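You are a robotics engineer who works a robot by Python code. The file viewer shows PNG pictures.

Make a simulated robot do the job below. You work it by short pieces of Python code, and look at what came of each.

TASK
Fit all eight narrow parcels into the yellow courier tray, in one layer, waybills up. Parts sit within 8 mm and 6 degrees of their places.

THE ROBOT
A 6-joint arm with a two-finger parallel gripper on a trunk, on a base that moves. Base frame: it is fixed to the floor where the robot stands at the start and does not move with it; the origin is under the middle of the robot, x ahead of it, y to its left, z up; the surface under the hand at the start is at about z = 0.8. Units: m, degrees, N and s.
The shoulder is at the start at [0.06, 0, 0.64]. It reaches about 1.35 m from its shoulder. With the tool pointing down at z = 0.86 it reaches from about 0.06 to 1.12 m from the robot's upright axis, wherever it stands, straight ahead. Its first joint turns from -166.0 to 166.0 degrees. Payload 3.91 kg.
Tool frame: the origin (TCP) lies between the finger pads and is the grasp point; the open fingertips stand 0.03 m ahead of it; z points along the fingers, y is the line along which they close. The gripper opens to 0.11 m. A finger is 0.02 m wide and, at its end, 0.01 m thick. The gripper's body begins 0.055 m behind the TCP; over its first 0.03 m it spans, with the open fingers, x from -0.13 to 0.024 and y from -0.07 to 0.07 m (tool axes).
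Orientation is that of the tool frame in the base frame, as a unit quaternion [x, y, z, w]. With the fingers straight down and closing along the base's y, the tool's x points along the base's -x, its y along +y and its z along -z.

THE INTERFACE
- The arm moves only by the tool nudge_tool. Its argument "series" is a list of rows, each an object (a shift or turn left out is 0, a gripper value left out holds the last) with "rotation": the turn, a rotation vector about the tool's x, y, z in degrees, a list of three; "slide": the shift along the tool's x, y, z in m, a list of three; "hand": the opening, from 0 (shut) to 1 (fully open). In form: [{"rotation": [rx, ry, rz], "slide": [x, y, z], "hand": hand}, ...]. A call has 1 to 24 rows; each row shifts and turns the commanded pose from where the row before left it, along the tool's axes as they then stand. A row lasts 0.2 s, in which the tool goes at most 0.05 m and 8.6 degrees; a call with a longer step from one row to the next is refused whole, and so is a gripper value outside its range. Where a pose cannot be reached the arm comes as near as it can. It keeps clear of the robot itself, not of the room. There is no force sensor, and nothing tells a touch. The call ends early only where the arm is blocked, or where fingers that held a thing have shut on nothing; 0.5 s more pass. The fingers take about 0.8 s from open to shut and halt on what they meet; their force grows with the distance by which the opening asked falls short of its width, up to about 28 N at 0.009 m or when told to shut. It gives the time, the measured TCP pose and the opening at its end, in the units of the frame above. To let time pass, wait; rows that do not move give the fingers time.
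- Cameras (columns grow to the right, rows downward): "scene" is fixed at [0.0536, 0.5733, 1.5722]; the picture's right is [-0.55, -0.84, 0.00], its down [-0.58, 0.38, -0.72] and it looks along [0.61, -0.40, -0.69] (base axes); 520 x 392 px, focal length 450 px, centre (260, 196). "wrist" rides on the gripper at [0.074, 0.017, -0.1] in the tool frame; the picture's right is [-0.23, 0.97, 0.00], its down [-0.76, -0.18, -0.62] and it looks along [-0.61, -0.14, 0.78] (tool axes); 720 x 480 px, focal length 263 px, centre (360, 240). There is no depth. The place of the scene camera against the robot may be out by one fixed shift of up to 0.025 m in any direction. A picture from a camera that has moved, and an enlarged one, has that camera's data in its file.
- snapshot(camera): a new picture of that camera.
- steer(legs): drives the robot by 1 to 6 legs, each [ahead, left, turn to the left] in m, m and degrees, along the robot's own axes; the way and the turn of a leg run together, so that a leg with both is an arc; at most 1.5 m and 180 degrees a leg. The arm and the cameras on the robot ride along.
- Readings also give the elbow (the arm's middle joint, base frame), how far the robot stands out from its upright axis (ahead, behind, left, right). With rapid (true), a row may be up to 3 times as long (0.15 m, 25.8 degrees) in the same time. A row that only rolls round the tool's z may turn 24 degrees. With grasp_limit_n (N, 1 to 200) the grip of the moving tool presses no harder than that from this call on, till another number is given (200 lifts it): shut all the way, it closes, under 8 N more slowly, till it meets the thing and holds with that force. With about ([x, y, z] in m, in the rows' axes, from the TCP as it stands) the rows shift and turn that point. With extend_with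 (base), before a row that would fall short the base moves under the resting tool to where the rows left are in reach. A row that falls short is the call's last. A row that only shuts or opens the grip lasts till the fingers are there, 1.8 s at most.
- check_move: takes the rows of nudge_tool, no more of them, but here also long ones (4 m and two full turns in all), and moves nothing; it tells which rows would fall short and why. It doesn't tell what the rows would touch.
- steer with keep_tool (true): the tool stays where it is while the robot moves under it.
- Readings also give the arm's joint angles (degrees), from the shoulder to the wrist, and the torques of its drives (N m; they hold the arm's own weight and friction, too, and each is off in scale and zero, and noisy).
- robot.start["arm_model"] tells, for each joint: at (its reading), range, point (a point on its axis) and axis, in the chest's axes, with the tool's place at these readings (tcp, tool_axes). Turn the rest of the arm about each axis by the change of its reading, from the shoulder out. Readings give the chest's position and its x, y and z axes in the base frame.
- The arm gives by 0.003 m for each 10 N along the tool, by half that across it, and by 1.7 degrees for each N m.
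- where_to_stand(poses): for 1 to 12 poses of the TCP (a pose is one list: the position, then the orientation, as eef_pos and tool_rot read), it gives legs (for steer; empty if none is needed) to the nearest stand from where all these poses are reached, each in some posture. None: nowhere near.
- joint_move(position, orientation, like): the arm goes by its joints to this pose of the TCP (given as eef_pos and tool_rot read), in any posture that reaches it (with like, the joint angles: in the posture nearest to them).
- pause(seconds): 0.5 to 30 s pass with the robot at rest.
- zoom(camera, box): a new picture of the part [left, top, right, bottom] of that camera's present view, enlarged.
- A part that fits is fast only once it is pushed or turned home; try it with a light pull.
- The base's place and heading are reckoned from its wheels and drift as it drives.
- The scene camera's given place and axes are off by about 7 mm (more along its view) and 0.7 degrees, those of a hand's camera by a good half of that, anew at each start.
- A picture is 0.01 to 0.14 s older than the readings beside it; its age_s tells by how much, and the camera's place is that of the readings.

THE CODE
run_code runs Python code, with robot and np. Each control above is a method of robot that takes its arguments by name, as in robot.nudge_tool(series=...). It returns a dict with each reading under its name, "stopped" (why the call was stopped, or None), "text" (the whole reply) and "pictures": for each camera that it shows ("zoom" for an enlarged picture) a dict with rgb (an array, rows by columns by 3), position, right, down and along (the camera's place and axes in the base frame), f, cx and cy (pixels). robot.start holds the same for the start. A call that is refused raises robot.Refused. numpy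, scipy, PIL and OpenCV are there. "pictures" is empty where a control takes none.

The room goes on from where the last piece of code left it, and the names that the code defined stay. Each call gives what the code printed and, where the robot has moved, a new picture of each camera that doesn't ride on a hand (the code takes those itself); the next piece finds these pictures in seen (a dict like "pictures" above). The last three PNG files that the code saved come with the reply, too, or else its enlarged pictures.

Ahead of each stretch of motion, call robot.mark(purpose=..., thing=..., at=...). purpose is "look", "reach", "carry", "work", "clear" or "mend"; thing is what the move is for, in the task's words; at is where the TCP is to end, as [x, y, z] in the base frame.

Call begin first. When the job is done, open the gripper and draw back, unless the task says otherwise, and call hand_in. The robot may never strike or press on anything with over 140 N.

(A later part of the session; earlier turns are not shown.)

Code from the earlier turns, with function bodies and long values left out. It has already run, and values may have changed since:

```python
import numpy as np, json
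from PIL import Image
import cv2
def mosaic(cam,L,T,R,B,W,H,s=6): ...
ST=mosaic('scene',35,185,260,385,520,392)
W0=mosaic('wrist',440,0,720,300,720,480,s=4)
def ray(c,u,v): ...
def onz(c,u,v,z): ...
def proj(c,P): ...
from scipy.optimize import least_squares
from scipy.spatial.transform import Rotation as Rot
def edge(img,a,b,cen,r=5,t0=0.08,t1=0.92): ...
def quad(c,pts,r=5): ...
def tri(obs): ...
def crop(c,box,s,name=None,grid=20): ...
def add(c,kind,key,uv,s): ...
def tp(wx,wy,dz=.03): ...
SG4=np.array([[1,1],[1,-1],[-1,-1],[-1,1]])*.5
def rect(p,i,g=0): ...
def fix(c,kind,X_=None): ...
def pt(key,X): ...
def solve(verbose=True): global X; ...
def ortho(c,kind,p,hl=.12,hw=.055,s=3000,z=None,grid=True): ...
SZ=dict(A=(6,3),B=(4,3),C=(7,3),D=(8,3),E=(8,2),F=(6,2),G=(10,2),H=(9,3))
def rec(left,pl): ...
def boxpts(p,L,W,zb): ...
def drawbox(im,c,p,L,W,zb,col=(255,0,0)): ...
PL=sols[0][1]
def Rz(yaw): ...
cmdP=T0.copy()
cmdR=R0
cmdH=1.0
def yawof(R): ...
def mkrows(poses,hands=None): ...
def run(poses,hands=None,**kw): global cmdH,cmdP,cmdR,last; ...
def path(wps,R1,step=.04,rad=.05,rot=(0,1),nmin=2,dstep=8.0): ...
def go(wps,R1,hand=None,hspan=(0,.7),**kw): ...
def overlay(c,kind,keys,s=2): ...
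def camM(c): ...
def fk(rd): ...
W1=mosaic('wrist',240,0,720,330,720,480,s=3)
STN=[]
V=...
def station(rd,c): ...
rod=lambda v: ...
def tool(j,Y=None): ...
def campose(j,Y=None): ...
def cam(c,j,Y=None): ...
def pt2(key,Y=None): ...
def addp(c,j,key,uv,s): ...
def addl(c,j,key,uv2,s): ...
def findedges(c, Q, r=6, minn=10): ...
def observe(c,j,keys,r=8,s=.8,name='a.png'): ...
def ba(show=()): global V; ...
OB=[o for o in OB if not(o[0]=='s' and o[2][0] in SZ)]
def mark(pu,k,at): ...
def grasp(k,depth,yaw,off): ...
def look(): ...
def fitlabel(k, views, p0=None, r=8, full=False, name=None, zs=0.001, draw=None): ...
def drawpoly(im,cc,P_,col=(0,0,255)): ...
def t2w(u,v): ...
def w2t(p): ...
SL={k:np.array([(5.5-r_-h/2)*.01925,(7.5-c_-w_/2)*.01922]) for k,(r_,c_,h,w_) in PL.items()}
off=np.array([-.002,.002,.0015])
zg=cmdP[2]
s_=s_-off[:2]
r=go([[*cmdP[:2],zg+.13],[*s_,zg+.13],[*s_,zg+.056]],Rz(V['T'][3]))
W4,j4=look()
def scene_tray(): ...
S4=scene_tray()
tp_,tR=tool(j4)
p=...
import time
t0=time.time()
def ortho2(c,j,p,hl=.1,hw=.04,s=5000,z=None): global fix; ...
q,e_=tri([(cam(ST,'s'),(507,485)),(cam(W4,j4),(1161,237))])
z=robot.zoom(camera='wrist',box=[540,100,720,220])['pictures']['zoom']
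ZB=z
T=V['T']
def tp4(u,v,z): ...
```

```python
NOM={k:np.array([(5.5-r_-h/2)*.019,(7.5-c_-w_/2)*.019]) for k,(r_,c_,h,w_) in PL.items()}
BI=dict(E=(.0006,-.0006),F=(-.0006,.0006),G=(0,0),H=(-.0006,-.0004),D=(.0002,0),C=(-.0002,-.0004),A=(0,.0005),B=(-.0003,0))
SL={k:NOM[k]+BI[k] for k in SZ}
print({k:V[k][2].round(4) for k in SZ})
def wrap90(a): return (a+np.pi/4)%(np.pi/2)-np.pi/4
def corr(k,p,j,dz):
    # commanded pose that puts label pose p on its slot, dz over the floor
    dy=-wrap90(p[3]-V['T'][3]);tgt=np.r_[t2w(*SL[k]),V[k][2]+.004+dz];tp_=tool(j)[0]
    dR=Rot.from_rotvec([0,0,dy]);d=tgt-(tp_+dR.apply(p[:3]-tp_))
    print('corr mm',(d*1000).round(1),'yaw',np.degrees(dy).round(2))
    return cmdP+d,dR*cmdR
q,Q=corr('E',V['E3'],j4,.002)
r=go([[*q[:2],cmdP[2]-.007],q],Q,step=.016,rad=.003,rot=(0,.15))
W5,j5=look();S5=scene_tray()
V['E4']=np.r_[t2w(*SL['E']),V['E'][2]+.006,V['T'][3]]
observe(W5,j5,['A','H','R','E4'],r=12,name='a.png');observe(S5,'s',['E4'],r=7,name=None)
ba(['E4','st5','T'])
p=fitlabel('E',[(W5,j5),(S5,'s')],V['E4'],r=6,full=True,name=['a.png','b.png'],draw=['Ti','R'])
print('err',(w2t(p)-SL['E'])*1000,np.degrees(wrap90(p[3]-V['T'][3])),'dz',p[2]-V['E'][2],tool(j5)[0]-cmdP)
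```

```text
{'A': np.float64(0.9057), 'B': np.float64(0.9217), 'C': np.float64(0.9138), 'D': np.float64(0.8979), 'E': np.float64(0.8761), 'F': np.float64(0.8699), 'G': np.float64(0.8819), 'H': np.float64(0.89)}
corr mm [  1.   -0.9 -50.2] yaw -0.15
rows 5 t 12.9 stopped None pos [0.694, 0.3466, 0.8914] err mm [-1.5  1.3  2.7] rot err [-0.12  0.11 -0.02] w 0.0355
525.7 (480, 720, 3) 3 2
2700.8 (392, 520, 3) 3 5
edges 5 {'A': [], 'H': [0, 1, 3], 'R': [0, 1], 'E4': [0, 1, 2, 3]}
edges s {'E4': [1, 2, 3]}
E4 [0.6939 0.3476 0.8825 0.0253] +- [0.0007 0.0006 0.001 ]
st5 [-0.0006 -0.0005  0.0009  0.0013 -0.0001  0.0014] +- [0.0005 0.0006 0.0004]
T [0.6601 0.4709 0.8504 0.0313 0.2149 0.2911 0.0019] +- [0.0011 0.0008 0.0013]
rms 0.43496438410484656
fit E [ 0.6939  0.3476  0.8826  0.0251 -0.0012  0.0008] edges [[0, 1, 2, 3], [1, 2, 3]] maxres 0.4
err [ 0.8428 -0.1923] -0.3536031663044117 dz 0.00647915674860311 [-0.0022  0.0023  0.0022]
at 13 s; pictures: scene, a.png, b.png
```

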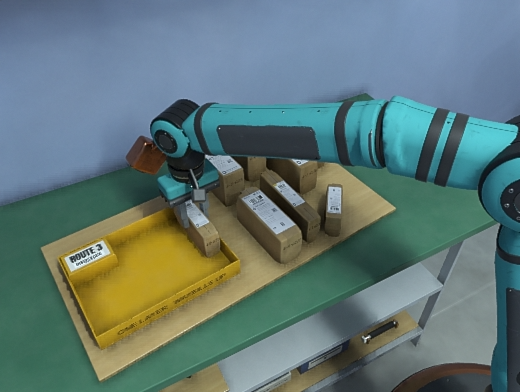

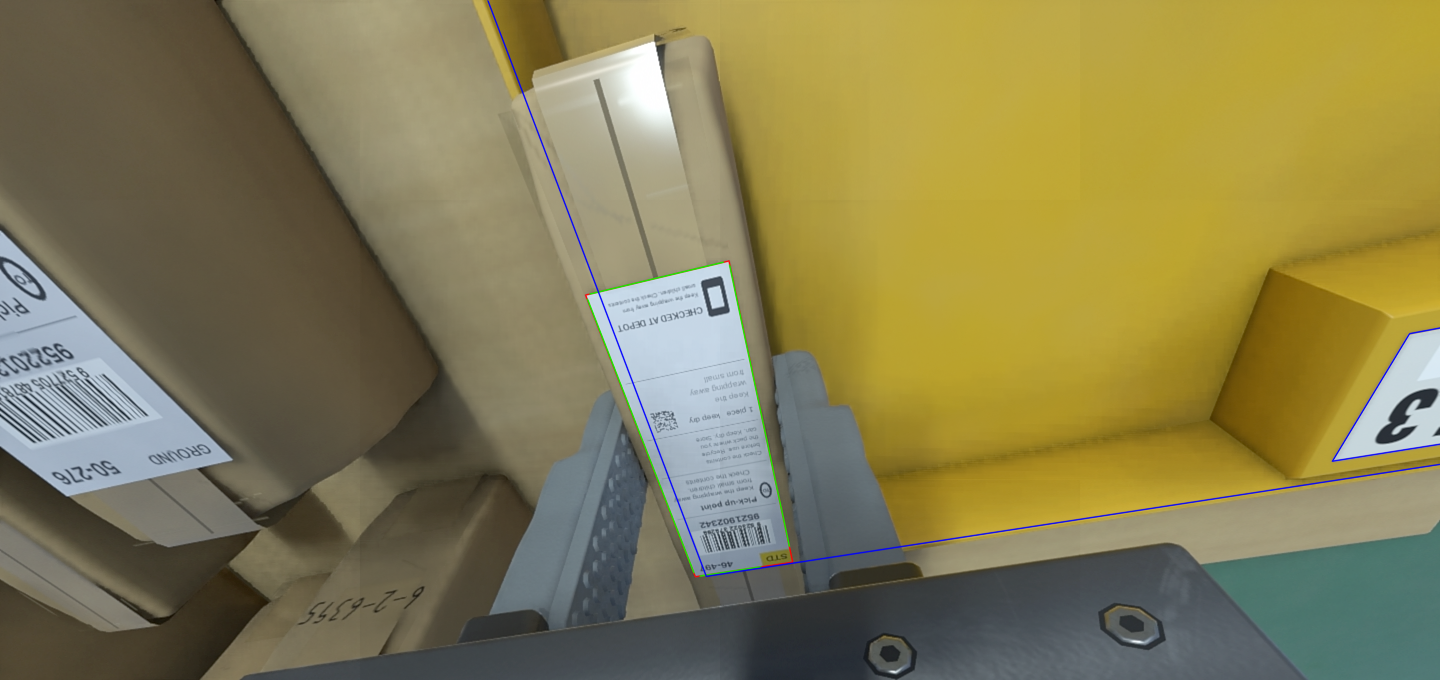

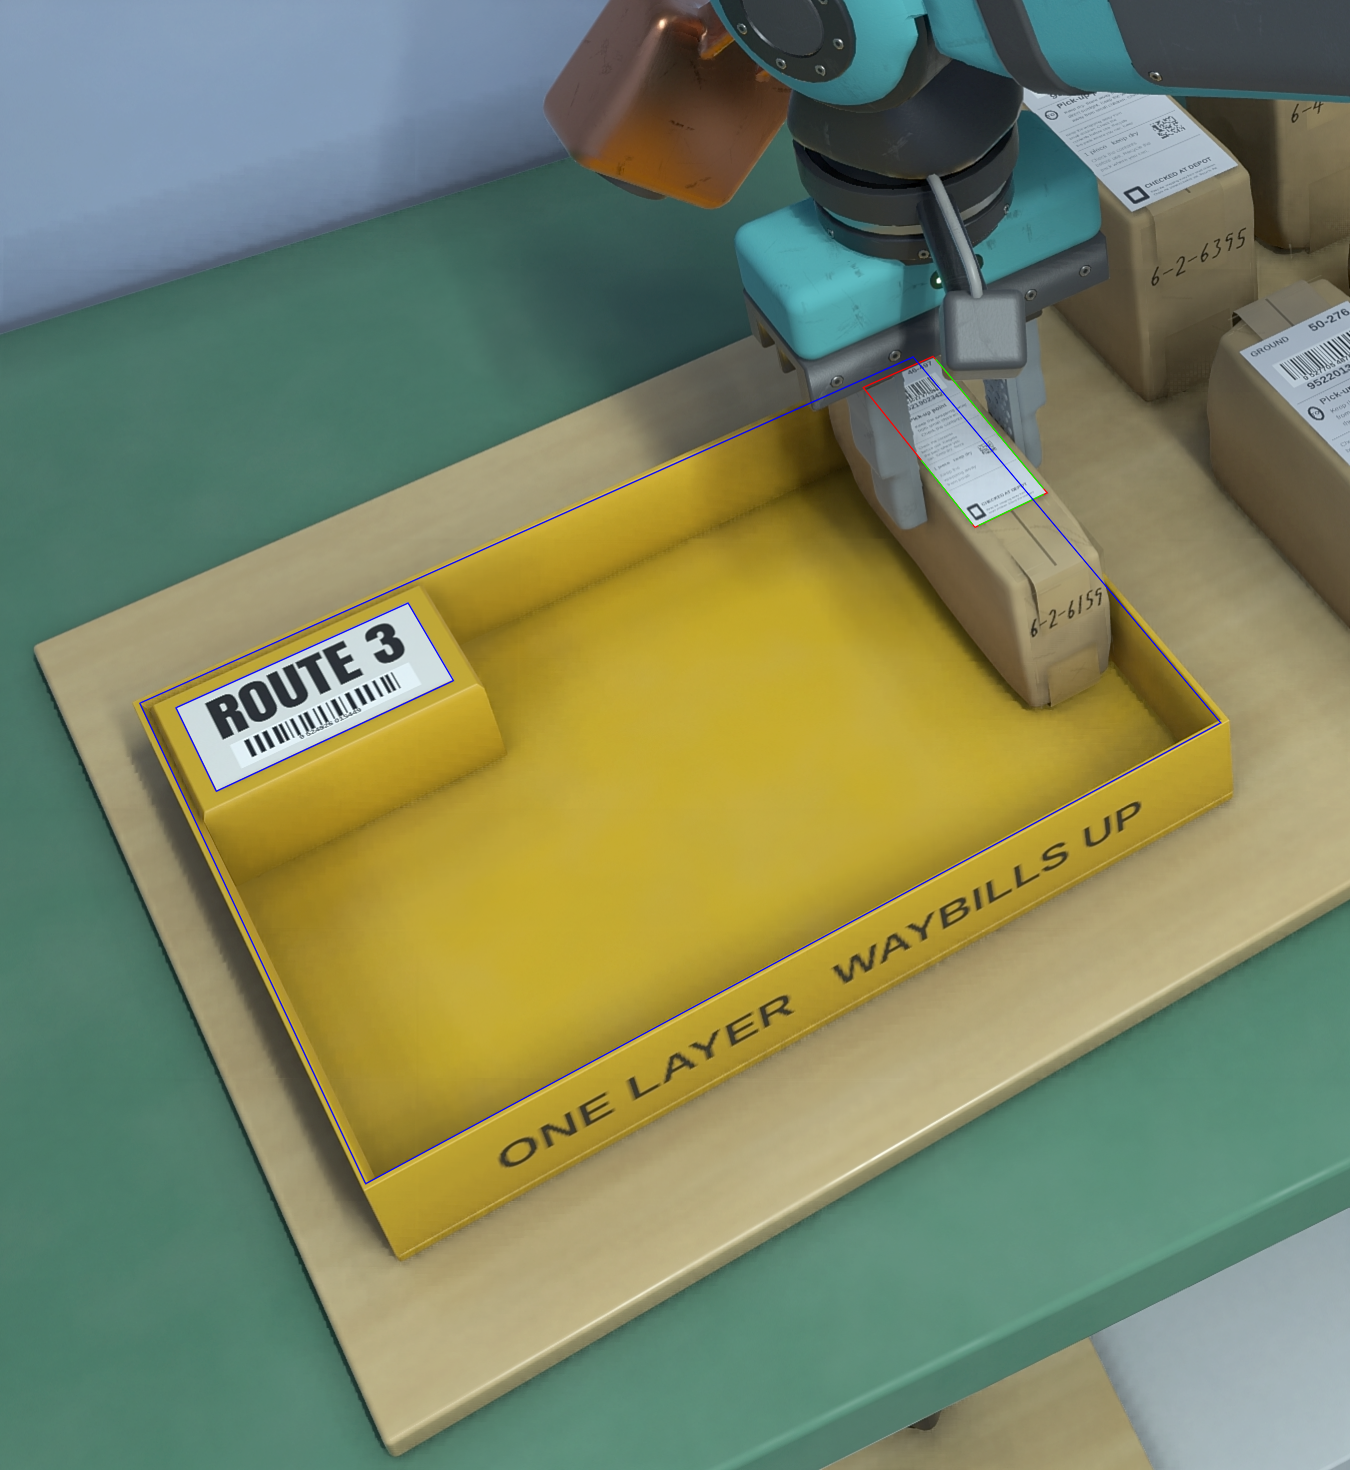

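```python
OB=[o for o in OB if not(o[0]==j5 and o[2][0]=='R')]
ba(['E4','T','st5'])
TREF=V['T'].copy();RREF=V['R'].copy()
def tw(T,q): 
    c,s=np.cos(T[3]),np.sin(T[3]);return np.array([T[0]+c*q[0]-s*q[1],T[1]+s*q[0]+c*q[1],q[2]])
TF=[(-.1093,v,.831) for v in (.095,.065,.035,-.01,-.04,-.07,-.095)]+[(-.1093,.1474,.85),(-.1093,-.1474,.85),(.1093,.1474,.85),(.077,.075,.8516),(.077,.1,.8516),(.077,.125,.8516)]
def gray(c):
    g_=np.log(c['rgb'].astype(np.float32)[...,:2].mean(2)+10);return cv2.GaussianBlur(g_,(0,0),1.)-cv2.GaussianBlur(g_,(0,0),6.)
GREF=gray(ST)
def match(G,c,P0,P1,h=22,r=22):
    a=proj(cam(ST,'s'),P0);b=proj(cam(c,'s'),P1);ai=a.round().astype(int);bi=b.round().astype(int)
    t=GREF[ai[1]-h:ai[1]+h,ai[0]-h:ai[0]+h];s=G[max(0,bi[1]-h-r):bi[1]+h+r,max(0,bi[0]-h-r):bi[0]+h+r]
    if t.shape!=(2*h,2*h) or s.shape!=(2*(h+r),2*(h+r)):return None,0
    m=cv2.matchTemplate(s,t,cv2.TM_CCOEFF_NORMED);y,x=np.unravel_index(m.argmax(),m.shape)
    if not(0<x<2*r and 0<y<2*r):return None,0
    sub=lambda l,c_,r_:.5*(l-r_)/(l-2*c_+r_)
    return bi+[x-r+sub(*m[y,x-1:x+2]),y-r+sub(*m[y-1:y+2,x])]+(a-ai),m.max()
def track(c):
    G=gray(c);M=[]
    for q in TF:
        uv,sc=match(G,c,tw(TREF,q),tw(V['T'],q))
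        if sc>.8:M.append((q,uv))
    cc=cam(c,'s')
    def res(x):
        T=TREF.copy();T[[0,1,3]]+=x;return np.concatenate([proj(cc,tw(T,q))-uv for q,uv in M])
    s=least_squares(res,np.zeros(3),loss='soft_l1',f_scale=.4,x_scale=.001)
    T=TREF.copy();T[[0,1,3]]+=s.x;V['T']=T
    d=rod([0,0,s.x[2]])[:2,:2]@(RREF[:2]-TREF[:2]);V['R']=np.r_[T[:2]+d,RREF[2],RREF[3]+s.x[2]]
    bd=[]
    for i in (0,3):
        P_=pt2(('Bd',i));uv,sc=match(G,c,P_,P_,h=12,r=6)
        if sc>.8:bd.append((uv-proj(cc,P_)).round(2))
    print('tray moved mm',(s.x[:2]*1000).round(2),'deg',np.degrees(s.x[2]).round(3),'n',len(M),'maxres',np.abs(s.fun).max().round(2),'board px',bd)
track(S4);track(S5)
p=fitlabel('E',[(W5,j5),(S5,'s')],V['E4'],r=6,full=True)
def rep(k,p): print(k,'err mm',((w2t(p)-SL[k])*1000).round(2),'vs nominal',((w2t(p)-NOM[k])*1000).round(2),'deg',np.degrees(wrap90(p[3]-V['T'][3])).round(2),'dz',round((p[2]-V[k][2])*1000,1),'tilt',np.degrees(p[4:]).round(2))
rep('E',p)
```

```text
E4 [0.694  0.3475 0.8824 0.0247] +- [0.0007 0.0006 0.001 ]
T [0.6599 0.4709 0.8505 0.0313 0.2148 0.291  0.0019] +- [0.0011 0.0008 0.0014]
st5 [-0.0005 -0.0006  0.0009  0.0015 -0.0002  0.0006] +- [0.0005 0.0006 0.0005]
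rms 0.4356377063179645
tray moved mm [-0.01  0.  ] deg 0.0 n 13 maxres 0.04 board px [array([0.01, 0.02]), array([-0.01,  0.01])]
tray moved mm [ 0.62 -0.35] deg 0.194 n 13 maxres 0.44 board px [array([0.  , 0.04]), array([-0.01, -0.  ])]
fit E [ 0.694   0.3475  0.8824  0.0248 -0.002  -0.0007] edges [[0, 1, 2, 3], [1, 2, 3]] maxres 0.2
E err mm [ 0.14 -0.01] vs nominal [ 0.74 -0.61] deg -0.57 dz 6.3 tilt [-0.11 -0.04]
at 13 s; pictures: none, as the robot has not moved
```

```python
_pt2=pt2
def pt2(key,Y=None):
    Y=Y or V
    if key[0]=='R': 
        T=Y['T'];return rect(np.r_[tw(T,(.077,.096,Y['R'][2])),T[3],Y['dR']],key[1])
    if key[0]=='Tf': return tw(Y['T'],(*key[1],Y['zf'][0]))
    return _pt2(key,Y)
V['zf']=np.array([.8135])
addp(ST,'s',('Tf',(.0485,.0485)),(507,485),1.5);addp(ZB,j4,('Tf',(.0485,.0485)),(158,73),2);addp(ZB,j4,('Tf',(.1055,.0485)),(87,333),2);addp(ST,'s',('Tf',(.1055,-.1435)),(921.5,162.5),1.5)
import inspect
def BA(show=()):
    global TREF,RREF,V
    cur=V['T']-TREF;V['T']=TREF.copy();V['R']=RREF.copy()
    inv=np.linalg.inv;np.linalg.inv=np.linalg.pinv
    try: ba(show)
    finally: np.linalg.inv=inv
    V={k:v.copy() for k,v in V.items()}
    TREF=V['T'].copy();RREF=V['R'].copy();V['T']=TREF+cur
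BA(['T','zf','R','E','E4','Bd']);track(S5)
p=fitlabel('E',[(W5,j5),(S5,'s')],V['E4'],r=6,full=True);rep('E',p)
q,Q=corr('E',p,j5,0.)
r=run([(q,Q)])
S6=scene_tray();track(S6);W6,j6=look()
def localfit(k,p0,Wv,j,Sv,known,r=12,names=('a.png','b.png'),full=True,zs=.003):
    # joint fit of this stand's tool pose and label k from wrist+scene, other labels known
    key='st%d'%j;S=STN[j];L,W=V['d'+k[0]];p0=np.r_[p0,np.zeros(6-len(p0))];x=np.r_[p0,V[key]]
    cor=lambda p:p[:3]+(np.c_[SG4*[L,W],np.zeros(4)])@(rod([0,0,p[3]])@rod([p[4],p[5],0])).T
    KP={kk:np.array([pt2((kk,i)) for i in range(4)]) for kk in known};cs=cam(Sv,'s') if Sv else None
    cw=cam(Wv,j);KP={kk:P_ for kk,P_ in KP.items() if ((P_-cw['position'])@cw['along']).min()>.01}
    def quads(x):
        Y=dict(V);Y[key]=x[6:];cw=cam(Wv,j,Y);P_=cor(x[:6])
        return [(Wv,proj(cw,P_))]+([(Sv,proj(cs,P_))] if Sv else [])+[(Wv,proj(cw,KP[kk])) for kk in KP],Y
    for rr in (r,6,4):
        Es=[findedges(c,Q_,rr) for c,Q_ in quads(x)[0]]
        def res(x):
            qs,Y=quads(x);tp_,R=tool(j,Y)
            o=[(x[:6]-p0)/[.02,.02,zs,.2,.02 if full else 1e-4,.03 if full else 1e-4],x[6:9]/.0012,x[9:]/.002,(tp_-S['p'])/.0012,cv2.Rodrigues(R@S['R'].T)[0][:,0]/.002]
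            for (c,Q_),E in zip(qs,Es):
                for i,uv in E.items():
                    d=Q_[(i+1)%4]-Q_[i];o.append((uv-Q_[i])@[-d[1],d[0]]/np.hypot(*d)/(.5 if c is Sv else .8))
            return np.concatenate(o)
        s=least_squares(res,x,loss='soft_l1',x_scale=.01);x=s.x
    V[key]=x[6:];print('fit',k,x[:6],{a:list(E) for a,E in zip(['w']+(['s'] if Sv else [])+list(KP),Es)},'maxres',np.abs(s.fun[18:]).max().round(1),'tool-cmd',((tool(j)[0]-cmdP)*1000).round(1))
    if names:
      for c,nm in zip((Wv,Sv),names):
        if c is None or nm is None:continue
        im=(255*(c['rgb']/255.)**.8).astype(np.uint8)
        for (c2,Q_),E in zip(quads(x)[0],Es):
            if c2 is c:
                cv2.polylines(im,[((Q_-.5)*16).astype(np.int32)],True,(255,0,0),1,cv2.LINE_AA,4)
                for uv in E.values():cv2.polylines(im,[((uv-.5)*16).astype(np.int32)],False,(0,255,0),1,cv2.LINE_AA,4)
        drawpoly(im,cam(c,j if c is Wv else 's'),np.array([pt2(('Ti',i)) for i in range(4)]))
        Image.fromarray(cv2.resize(im,None,fx=.7,fy=.7,interpolation=cv2.INTER_AREA)).save(nm)
    return x[:6]
p=localfit('E',np.r_[t2w(*SL['E']),V['E'][2]+.004,V['T'][3]],W6,j6,S6,['R','H'],names=None);rep('E',p)
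def scene_parcels(): return mosaic('scene',190,100,400,275,520,392)
def check(keys,Sv):
    for k in keys:
        q=fitlabel(k,[(Sv,'s')],r=8,zs=1e-5);print('   moved',((q[:2]-V[k][:2])*1000).round(1),np.degrees(q[3]-V[k][3]).round(2))
check('FGH',scene_parcels())
```

```text
code11:99: RuntimeWarning: invalid value encountered in sqrt
  V=un(s.x);sd=un(np.sqrt(np.diag(np.linalg.inv(s.jac.T@s.jac))))
T [0.6594 0.4712 0.8509 0.0319 0.2148 0.291  0.0019] +- [0.0008 0.0007 0.0011]
zf [0.8134] +- [0.0011]
R [0.7328 0.5716 0.8513 0.0343] +- [0.     0.     0.0011]
E [ 0.6101 -0.0257  0.8761  0.0317] +- [0.0005 0.0005 0.0009]
E4 [0.6941 0.3476 0.8823 0.0248] +- [0.0007 0.0006 0.001 ]
Bd [0.6845 0.2816 0.8092 0.0332 0.359  0.7188] +- [0.0008 0.0006 0.0011]
rms 0.4410683232654015
tray moved mm [ 0.62 -0.36] deg 0.193 n 13 maxres 0.44 board px [array([0.  , 0.04]), array([-0.01, -0.  ])]
fit E [ 0.6941  0.3476  0.8823  0.025  -0.0021 -0.0008] edges [[0, 1, 2, 3], [1, 2, 3]] maxres 0.2
E err mm [ 0.62 -0.27] vs nominal [ 1.22 -0.87] deg -0.59 dz 6.2 tilt [-0.12 -0.05]
corr mm [-0.6  0.2 -2.2] yaw 0.59
rows 1 t 13.4 stopped None pos [0.6929, 0.3466, 0.8893] err mm [-2.   1.1  2.9] rot err [-0.23 -0.   -0.15] w 0.0355
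2700.8 (392, 520, 3) 3 5
tray moved mm [ 0.62 -0.36] deg 0.194 n 13 maxres 0.44 board px [array([0.01, 0.03]), array([-0.01, -0.  ])]
525.7 (480, 720, 3) 3 2
fit E [ 0.6936  0.3483  0.8801  0.0348 -0.0029 -0.0017] {'w': [0, 1, 2, 3], 's': [1, 2, 3], 'R': [0, 1], 'H': [0, 1, 3]} maxres 0.3 tool-cmd [-1.9  2.8  2.1]
E err mm [0.18 0.4 ] vs nominal [ 0.78 -0.2 ] deg -0.03 dz 4.0 tilt [-0.17 -0.1 ]
2700.8 (392, 520, 3) 3 3
fit F [0.5727 0.0651 0.8699 2.4203 0.     0.    ] edges [[0, 1, 2, 3]] maxres 0.2
   moved [-0.1  0.7] 0.11
fit G [ 0.6346  0.1451  0.8818 -0.0045  0.      0.    ] edges [[0, 1, 2, 3]] maxres 0.3
   moved [-0. -0.] 0.16
fit H [0.6074 0.2193 0.8899 0.033  0.     0.    ] edges [[0, 1, 2, 3]] maxres 0.0
   moved [-0. -0.] 0.04
at 13 s; pictures: scene, 174_zoom.png, 175_zoom.png, 176_zoom.png
```

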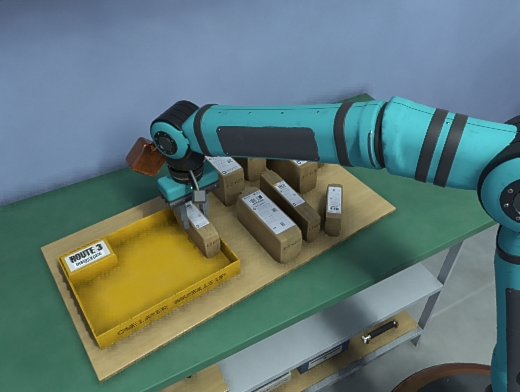

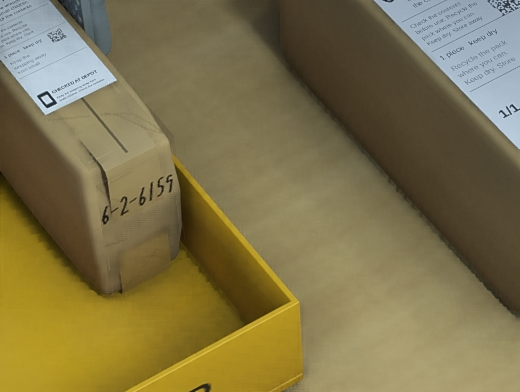

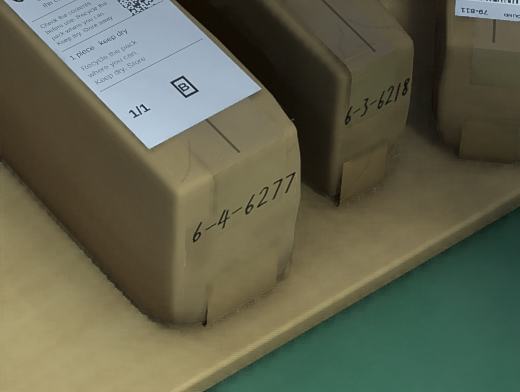

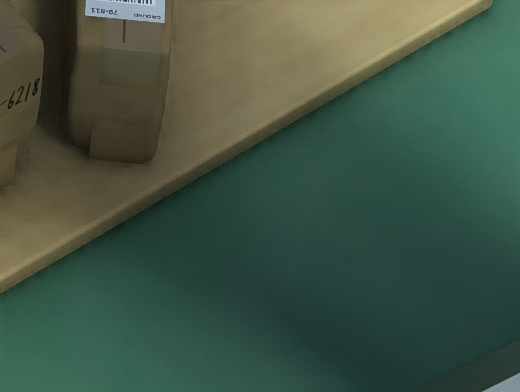

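```python
V['Et']=p[:4].copy()
V['F2']=V['F'].copy()
idx=[i for i,o in enumerate(OB) if o[0]=='s' and o[2][0]=='F'][4:]
OB=[(o[0],o[1],('F2',o[2][1]),o[3],o[4]) if o[2][0]=='F' and (o[0] in(2,3) or i in idx) else o for i,o in enumerate(OB)]
import warnings;warnings.filterwarnings('ignore')
BA(['F','F2','T','w'])
CUR=dict(A='A',B='B',C='C',D='D',E='Et',F='F2',G='G',H='H')
DIM={k:np.array(SZ[k])*.019-.002 for k in SZ}
def clear(k,P_,yaw,wd):
    out={}
    for sg in (1,-1):
        for th,zl in ((.0105,-.03),(.017,-.011)):
            pts=np.array([(a,sg*(wd/2+b)) for a in np.linspace(-.01,.01,9) for b in np.linspace(0,th,6)])@rod([0,0,yaw])[:2,:2].T+P_[:2]
            for kk,key in CUR.items():
                if kk==k:continue
                o=V[key];q=np.abs((pts-o[:2])@rod([0,0,o[3]])[:2,:2])-DIM[kk]/2
                d=(np.linalg.norm(np.maximum(q,0),axis=1)+np.minimum(q.max(1),0)).min();dz=P_[2]+zl-o[2]
                d=np.hypot(max(d,0),dz) if dz>0 else d
                out[kk]=min(out.get(kk,9),d)
    return {a:round(float(b)*1000,1) for a,b in out.items() if b<.03}
DEP=dict(F=.0185,G=.026,H=.032,D=.0135,C=.021,A=.021,B=.032)
for k,wd in (('F',.054),('G',.052),('H',.074),('D',.074)):
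    o=V[CUR[k]];print(k,clear(k,o[:3]+[0,0,.03-DEP[k]],o[3],wd))
off=np.array([-.002,.002,.002])
def release_and_go(k,wrel,k2,yaw2,wopen,zt=.965):
    global cmdH
    mark('clear',k,cmdP+off+[0,0,.04])
    run([(cmdP.copy(),cmdR)],[wrel/.11])
    o=V[CUR[k2]];mark('reach',k2,o[:3]+[0,0,.03-DEP[k2]])
    h=o[:3]+[0,0,.055]-off;zt=max(zt,h[2]+.02)
    return go([[*cmdP[:2],zt],[*h[:2],zt],h],Rz(yaw2),hand=wopen,hspan=(.3,.8),rot=(.13,.95),rad=.04)
r=release_and_go('E',.054,'F',V['F2'][3]-np.pi,.054,zt=.97)
W7,j7=look();S7=scene_tray();track(S7)
V['Et']=fitlabel('Et',[(S7,'s')],r=6,zs=1e-5)[:4];rep('E',V['Et'])
observe(W7,j7,['F2','G','C','D','H'],r=14,name='a.png')
BA(['F2','st7','w','T']);print(tool(j7)[0]-cmdP)
```

```text
F [0.5729 0.0638 0.8702 2.4166] +- [0.0005 0.0005 0.0009]
F2 [0.5726 0.0649 0.8701 2.42  ] +- [0.0005 0.0005 0.001 ]
T [0.6593 0.4711 0.851  0.0321 0.2148 0.291  0.0019] +- [0.0008 0.0007 0.0011]
w [ 0.0037 -0.0016  0.0085 -0.0014 -0.0065 -0.0033 -0.0011] +- [0.0003 0.0005 0.001 ]
rms 0.29021969581553353
F {'G': 22.7}
G {'H': 4.2}
H {'G': 1.7}
D {'B': 23.2, 'C': 5.2, 'G': 20.9}
rows 1 t 14.0 stopped None pos [0.6925, 0.3461, 0.8873] err mm [-2.4  0.6  0.9] rot err [ 0.12 -0.11 -0.15] w 0.0542
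rows 12 t 17.0 stopped None pos [0.5721, 0.0626, 0.9272] err mm [-2.5 -0.3  4.1] rot err [-0.08 -0.21 -0.13] w 0.0542
525.7 (480, 720, 3) 3 2
2700.8 (392, 520, 3) 3 5
tray moved mm [ 0.62 -0.36] deg 0.193 n 13 maxres 0.45 board px [array([0.  , 0.02]), array([-0.01, -0.01])]
fit Et [0.6934 0.3481 0.8801 0.0351 0.     0.    ] edges [[0, 1, 2, 3]] maxres 0.2
E err mm [-0.04  0.38] vs nominal [ 0.56 -0.22] deg -0.02 dz 4.0 tilt []
edges 7 {'F2': [0, 1, 2, 3], 'G': [0, 1, 2, 3], 'C': [], 'D': [2, 3], 'H': [1]}
F2 [0.5726 0.065  0.8701 2.42  ] +- [0.0005 0.0004 0.0009]
st7 [-0.0002 -0.0014  0.     -0.0001 -0.0002 -0.0002] +- [0.0004 0.0004 0.0004]
w [ 0.0037 -0.0015  0.0085 -0.0014 -0.0065 -0.0033 -0.0012] +- [0.0003 0.0005 0.001 ]
T [0.6594 0.4711 0.851  0.0321 0.2148 0.291  0.0019] +- [0.0008 0.0007 0.0011]
rms 0.2855417972519298
[-0.0018  0.0016  0.0042]
at 17 s; pictures: scene, a.png
```

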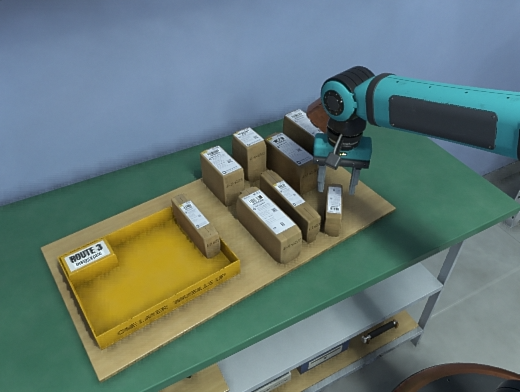

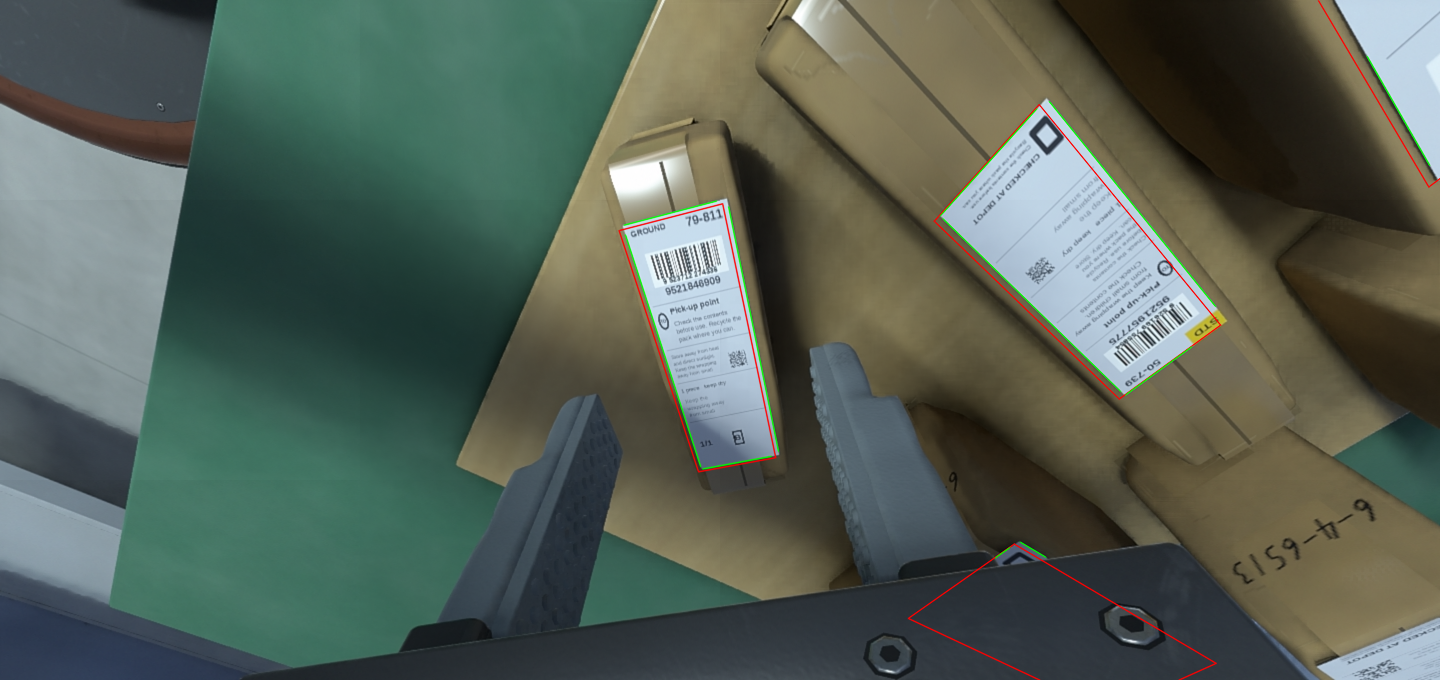

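```python
def pick(k,j,yaw,zoff=None,close=True):
    o=V[CUR[k]];of=tool(j)[0]-cmdP
    if zoff is not None:of[2]=zoff
    tgt=o[:3]+[0,0,.03-DEP[k]];mark('reach',k,tgt)
    ps=path([tgt-of],Rz(yaw),step=.025)
    return run(ps+[ps[-1]],[None]*len(ps)+[0.]) if close else run(ps)
def inhand(p,j):
    tp_,R=tool(j);d=R.T@(p[:3]-tp_);a=wrap90(p[3]-yawof(Rot.from_matrix(R)))
    print('in hand mm',(d*1000).round(1),'depth',round(30-d[2]*1000,1),'yaw',np.degrees(a).round(2));return d,a
r=pick('F',j7,V['F2'][3]-np.pi,.0033)
W8,j8=look();S8=scene_parcels()
p=localfit('F',V['F2'],W8,j8,S8,['G','D','H'],names=('a.png',None));ih=inhand(p,j8)
```

```text
rows 5 t 19.5 stopped None pos [0.5728, 0.0631, 0.8805] err mm [-1.6 -0.3  2.2] rot err [-0.3  -0.13  0.12] w 0.0349
525.7 (480, 720, 3) 3 2
2700.8 (392, 520, 3) 3 3
fit F [ 0.5727  0.0643  0.8703  2.4228  0.0006 -0.0027] {'w': [0, 1, 2, 3], 's': [0, 1, 2, 3], 'G': [0, 1, 2, 3], 'D': []} maxres 0.3 tool-cmd [-1.8  1.2  2.2]
in hand mm [-0.3 -0.1 10.2] depth 19.8 yaw 0.08
at 20 s; pictures: scene, a.png
```

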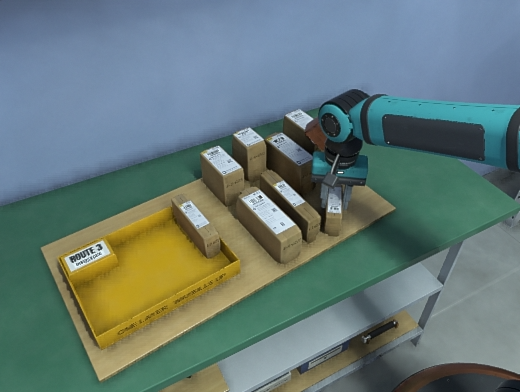

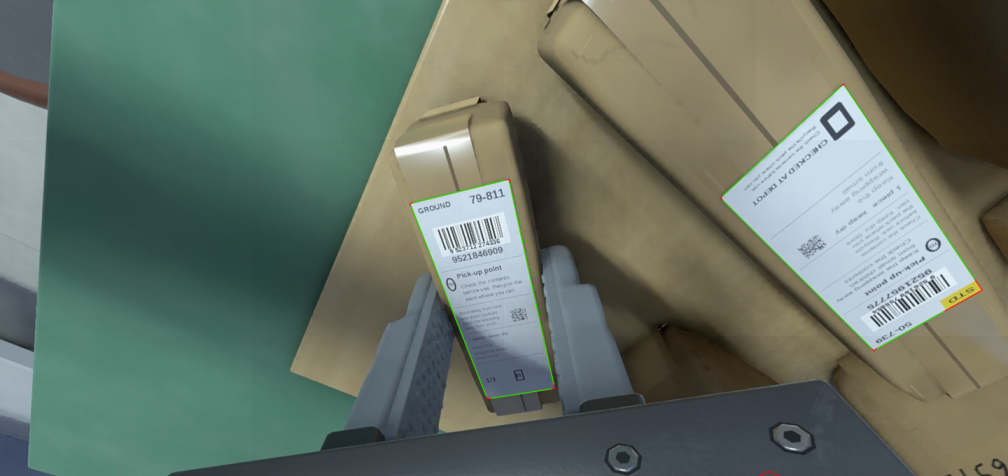

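```python
def carry(k,ih,yawt,lift,hov,off=np.array([-.0025,.002,.002]),rad=.035,rot=(.15,.88),bias=(0,0)):
    d,a=ih;Q=Rz(yawt-a);lab=np.r_[t2w(*(SL[k]+bias)),V[k][2]+hov];tp_=lab-Q.apply(d)
    mark('carry',k,tp_+[0,0,.004-hov]);c=tp_-off;zt=cmdP[2]+lift
    go([[*cmdP[:2],zt],[*c[:2],zt],c],Q,rad=rad,rot=rot)
def seeheld(k,ih,known,flip=0.,names=('a.png','b.png'),r=12):
    global Wc,jc,Sc,pc_
    Wc,jc=look();Sc=scene_tray();track(Sc)
    V['st%d'%jc][:3]=(STN[jc]['p']-STN[jc]['pc'])*.4
    tp_,R=tool(jc)
    pc_=localfit(k,np.r_[tp_+R@ih[0],yawof(Rot.from_matrix(R))+ih[1]+flip],Wc,jc,Sc,known,names=names,r=r);rep(k,pc_);inhand(pc_,jc)
    return pc_
carry('F',ih,V['T'][3]-np.pi/2,.115,.052)
p=seeheld('F',ih,['R','Et','H'])
```

```text
rows 18 t 23.6 stopped None pos [0.571, 0.553, 0.9301] err mm [-2.4  1.  -0.3] rot err [-0.32 -0.17 -0.01] w 0.0349
525.7 (480, 720, 3) 3 2
2700.8 (392, 520, 3) 3 5
tray moved mm [ 0.62 -0.38] deg 0.184 n 10 maxres 0.29 board px [array([-0.02,  0.02])]
fit F [ 0.5704  0.554   0.9198 -1.5322  0.0024  0.0002] {'w': [0, 1, 2, 3], 's': [0, 1, 2, 3], 'R': [0, 1, 2], 'Et': [], 'H': []} maxres 0.3 tool-cmd [-3.   2.3 -0.5]
F err mm [-0.45  0.25] vs nominal [-1.05  0.85] deg 0.19 dz 49.6 tilt [0.14 0.01]
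in hand mm [-0.2 -0.  10.1] depth 19.9 yaw 0.1
at 24 s; pictures: scene, a.png, b.png
```

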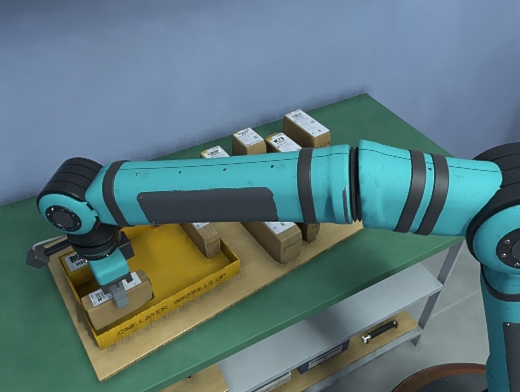

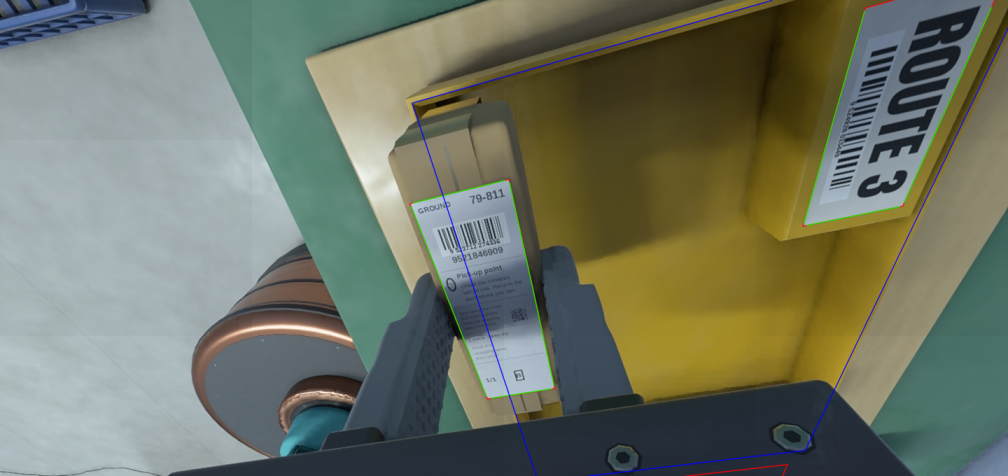

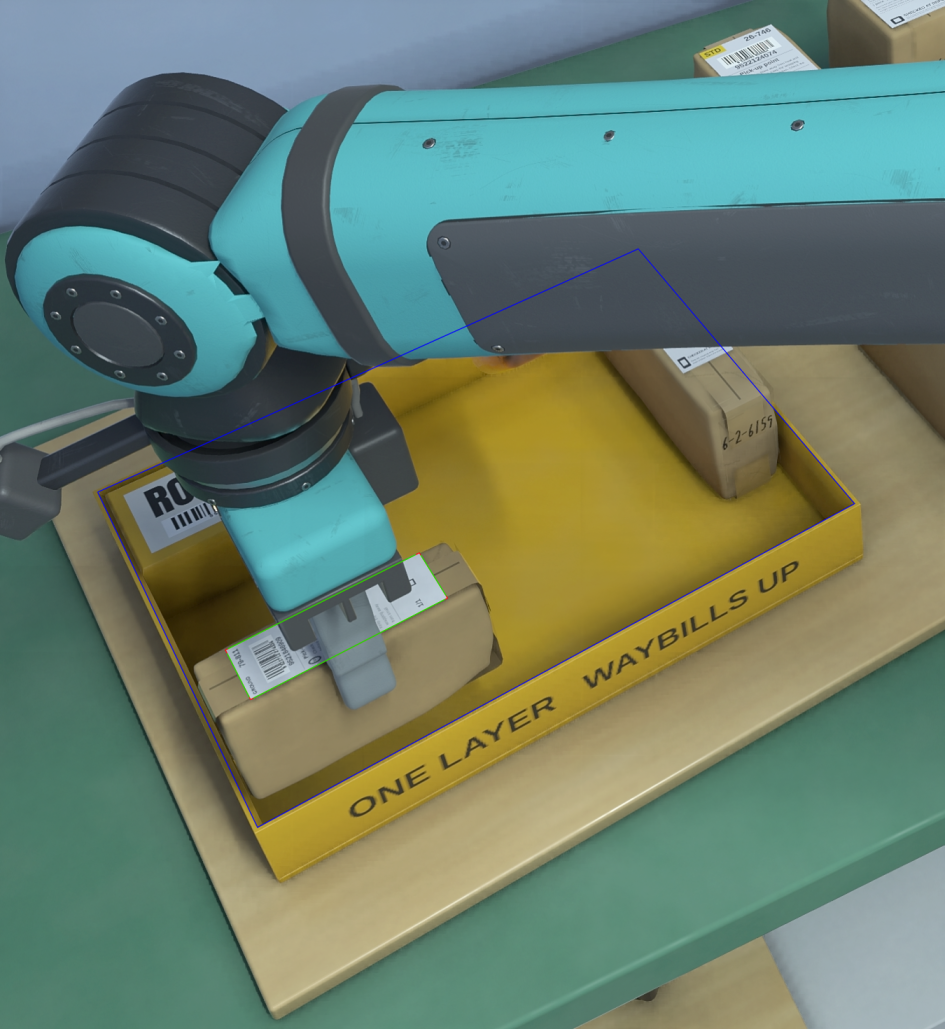

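```python
def lower(k,dz=.001,step=.014,pre=.004):
    q,Q=corr(k,pc_,jc,dz);mark('carry',k,q+tool(jc)[0]-cmdP)
    return go([[*q[:2],cmdP[2]-pre],q],Q,step=step,rad=.002,rot=(0,.1))
lower('F');p=seeheld('F',ih,['R'],names=(None,'b.png'))
```

```text
corr mm [  0.5  -0.2 -44.6] yaw -0.19
rows 5 t 25.5 stopped None pos [0.5705, 0.5542, 0.8864] err mm [-3.4  2.4  0.7] rot err [-0.32 -0.17  0.18] w 0.0349
525.7 (480, 720, 3) 3 2
2700.8 (392, 520, 3) 3 5
tray moved mm [ 0.63 -0.39] deg 0.177 n 9 maxres 0.3 board px [array([-0.25,  0.09]), array([-0.01,  0.01])]
fit F [ 0.5715  0.5551  0.8772 -1.5321  0.0037 -0.0003] {'w': [0, 1, 2, 3], 's': [0, 1, 2, 3], 'R': [1, 2]} maxres 0.3 tool-cmd [-2.4  3.6  1.6]
F err mm [0.67 1.34] vs nominal [0.07 1.94] deg 0.2 dz 7.1 tilt [ 0.21 -0.02]
in hand mm [-0.2 -0.  10.1] depth 19.9 yaw 0.11
at 26 s; pictures: scene, b.png
```

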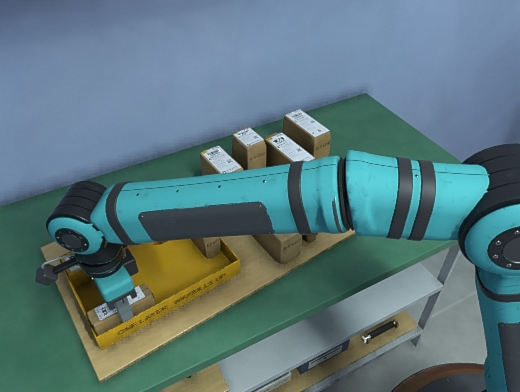

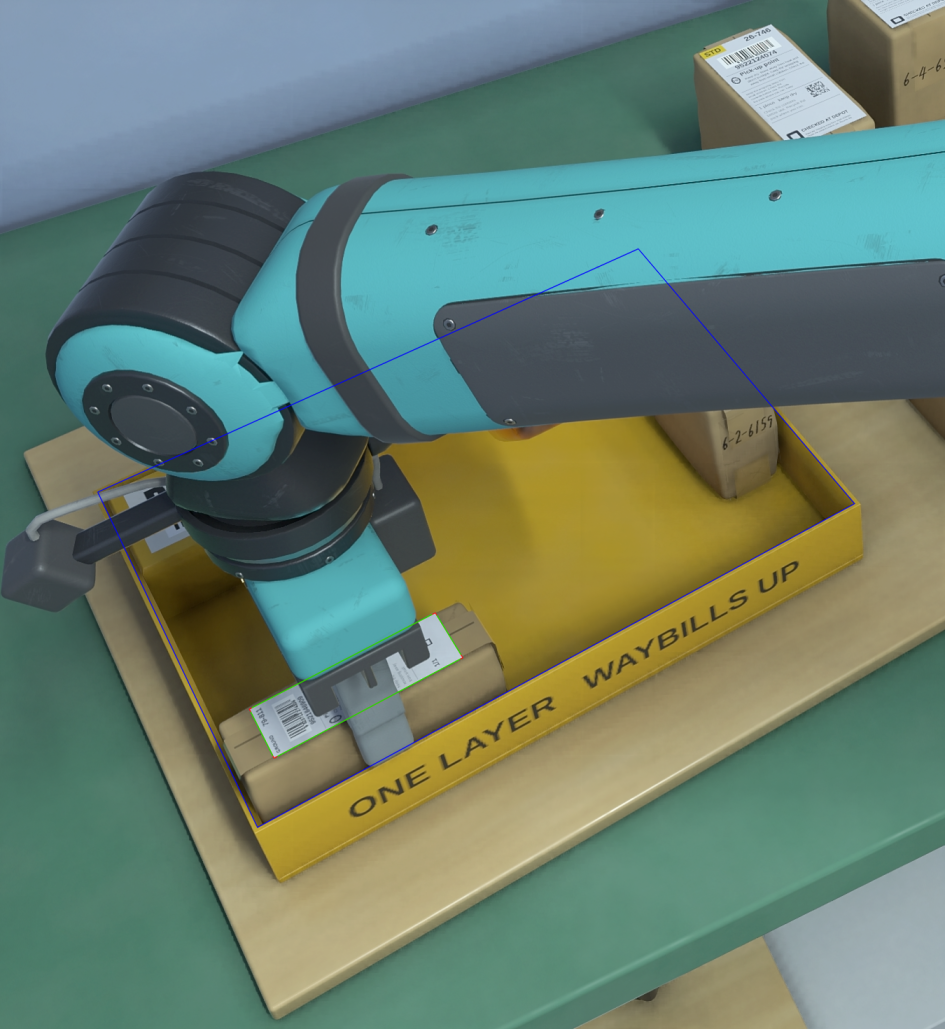

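```python
SL['F']=NOM['F']+[-.0009,.001]
def settle(k,dz=0.):
    q,Q=corr(k,pc_,jc,dz);return run([(q,Q)])
settle('F');p=seeheld('F',ih,['R'],names=None)
def good(k,p,tol=.0009,ta=.4): return np.abs(w2t(p)-SL[k]).max()<tol and abs(np.degrees(wrap90(p[3]-V['T'][3])))<ta and p[2]-V[k][2]<.0056
assert good('F',p,.0012)
def placed(k,p): V[k+'t']=np.r_[p[:2],V[k][2]+.004,p[3]];CUR[k]=k+'t'
placed('F',p)
r=release_and_go('F',.049,'G',V['G'][3],.049,zt=.965)
def survey(k2,known,names=('a.png',None)):
    global Wc,jc,Sc
    Sc=scene_tray();track(Sc)
    for k,key in CUR.items():
        if key.endswith('t'):
            V[key]=fitlabel(key,[(Sc,'s')],r=7,zs=1e-5)[:4];rep(k,V[key])
    if k2:
        Wc,jc=look();Sp=scene_parcels()
        q=localfit(k2,V[k2],Wc,jc,Sp,known,names=names,full=False,zs=1e-4);print('moved',((q[:3]-V[k2][:3])*1000).round(1),np.degrees(q[3]-V[k2][3]).round(2));return q
q=survey('G',['H','D','A'])
```

```text
corr mm [-0.9 -1.  -3.1] yaw -0.2
rows 1 t 26.3 stopped None pos [0.5712, 0.5523, 0.8856] err mm [-1.8  1.5  2.9] rot err [ 0.   -0.32 -0.1 ] w 0.0349
525.7 (480, 720, 3) 3 2
2700.8 (392, 520, 3) 3 5
tray moved mm [ 0.56 -0.28] deg 0.246 n 9 maxres 15.1 board px [array([-0.25,  0.08]), array([-0.02,  0.02])]
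fit F [ 0.5704  0.5529  0.8741 -1.5406  0.0065  0.0059] {'w': [0, 1, 2, 3], 's': [0, 1, 2, 3], 'R': [1, 2]} maxres 0.4 tool-cmd [-2.6  2.4  1.5]
F err mm [-0.11 -1.19] vs nominal [-1.01 -0.19] deg -0.35 dz 4.0 tilt [0.37 0.34]
in hand mm [-0.2 -0.  10.1] depth 19.9 yaw 0.09
rows 1 t 26.9 stopped None pos [0.5715, 0.5525, 0.8859] err mm [-1.5  1.7  3.2] rot err [-0.08 -0.24 -0.1 ] w 0.049
rows 15 t 30.5 stopped None pos [0.6362, 0.1425, 0.9369] err mm [-0.4 -0.5  1.8] rot err [-0.11  0.    0.01] w 0.049
2700.8 (392, 520, 3) 3 5
tray moved mm [ 0.59 -0.35] deg 0.208 n 13 maxres 15.41 board px [array([0.  , 0.03]), array([-0.01,  0.  ])]
fit Et [0.6934 0.3481 0.8801 0.035  0.     0.    ] edges [[0, 1, 2, 3]] maxres 0.3
E err mm [-0.05  0.37] vs nominal [ 0.55 -0.23] deg -0.04 dz 4.0 tilt []
fit Ft [ 0.57    0.5534  0.8742 -1.5413 -0.     -0.    ] edges [[0, 1, 2, 3]] maxres 0.0
F err mm [-0.5  -0.67] vs nominal [-1.4   0.33] deg -0.36 dz 4.0 tilt []
525.7 (480, 720, 3) 3 2
2700.8 (392, 520, 3) 3 3
fit G [ 0.6345  0.145   0.8821 -0.0054 -0.     -0.    ] {'w': [0, 1, 2, 3], 's': [1, 2, 3], 'H': [0, 1, 3], 'D': [2, 3], 'A': []} maxres 0.3 tool-cmd [-0.6  0.9  2.3]
moved [-0.  0.  0.] 0.04
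at 31 s; pictures: scene, a.png
```

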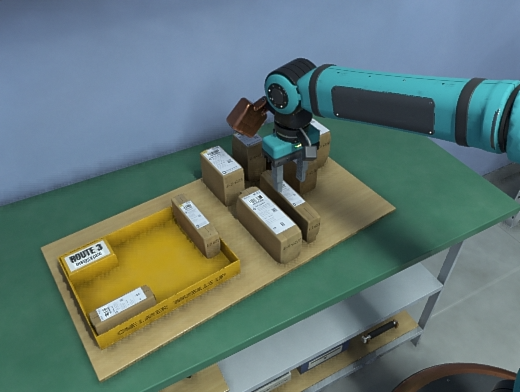

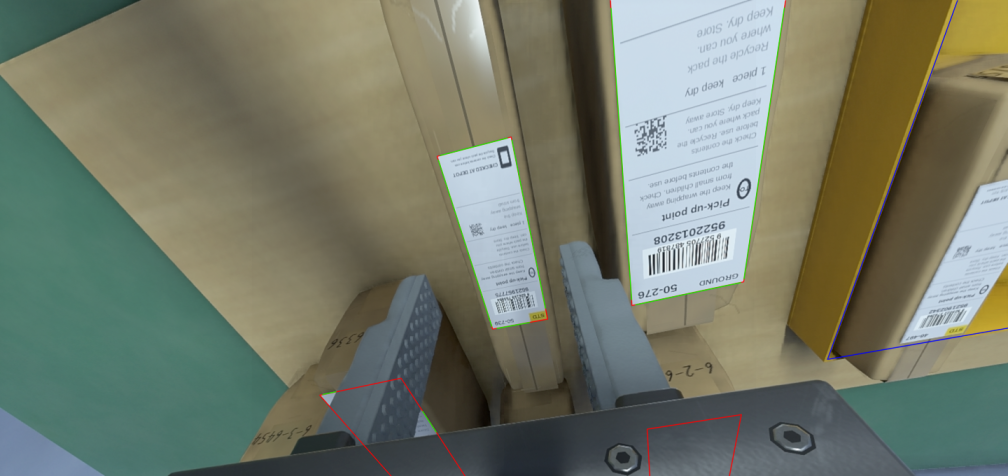

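```python
TF=[t for t in TF if t[2]!=.85]+[(-.1093,.1474,.8095),(-.1093,-.1474,.8095),(.1093,.1474,.85)]
track(Sc)
r=pick('G',jc,V['G'][3]);assert .033<r['width']<.038
def seegrip(k,known):
    global Wc,jc
    Wc,jc=look();Sp=scene_parcels()
    p=localfit(k,V[CUR[k]],Wc,jc,Sp,known,names=('a.png',None));return inhand(p,jc)
ih=seegrip('G',['H','D','A','Et'])
assert np.abs(ih[0][:2]).max()<.004
carry('G',ih,V['T'][3]+np.pi/2,.125,.081,rot=(.22,.92),rad=.03,bias=(-.0015,.002))
p=seeheld('G',ih,['R','Et','Ft'])
```

```text
tray moved mm [ 0.61 -0.35] deg 0.194 n 13 maxres 0.25 board px [array([0.  , 0.03]), array([-0.01,  0.  ])]
rows 5 t 32.9 stopped None pos [0.6348, 0.143, 0.8851] err mm [-0.4 -1.1  1.4] rot err [-0.11  0.    0.01] w 0.0357
525.7 (480, 720, 3) 3 2
2700.8 (392, 520, 3) 3 3
fit G [ 0.634   0.1449  0.8821 -0.0052 -0.0007  0.0009] {'w': [0, 1, 2, 3], 's': [1, 2, 3], 'H': [0, 1, 3], 'D': [], 'A': [], 'Et': []} maxres 0.2 tool-cmd [-0.5  0.9  1.7]
in hand mm [ 0.7 -0.1  3.4] depth 26.6 yaw 0.01
rows 17 t 36.7 stopped None pos [0.688, 0.4635, 0.9653] err mm [-1.6  0.6  0.9] rot err [-0.09  0.24  0.41] w 0.0357
525.7 (480, 720, 3) 3 2
2700.8 (392, 520, 3) 3 5
tray moved mm [ 0.6  -0.35] deg 0.195 n 12 maxres 0.36 board px [array([-0.22,  0.14]), array([-0.02,  0.  ])]
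fit G [0.6874 0.4648 0.9621 1.6116 0.0079 0.0034] {'w': [0, 1, 2, 3], 's': [0, 1, 2, 3], 'R': [0, 3], 'Et': [], 'Ft': [0, 1, 2, 3]} maxres 0.8 tool-cmd [-2.3  2.7  0.9]
G err mm [-1.32  2.6 ] vs nominal [-1.32  2.6 ] deg 0.3 dz 80.0 tilt [0.45 0.19]
in hand mm [ 0.7 -0.1  3.3] depth 26.7 yaw -0.02
at 37 s; pictures: scene, a.png, b.png
```

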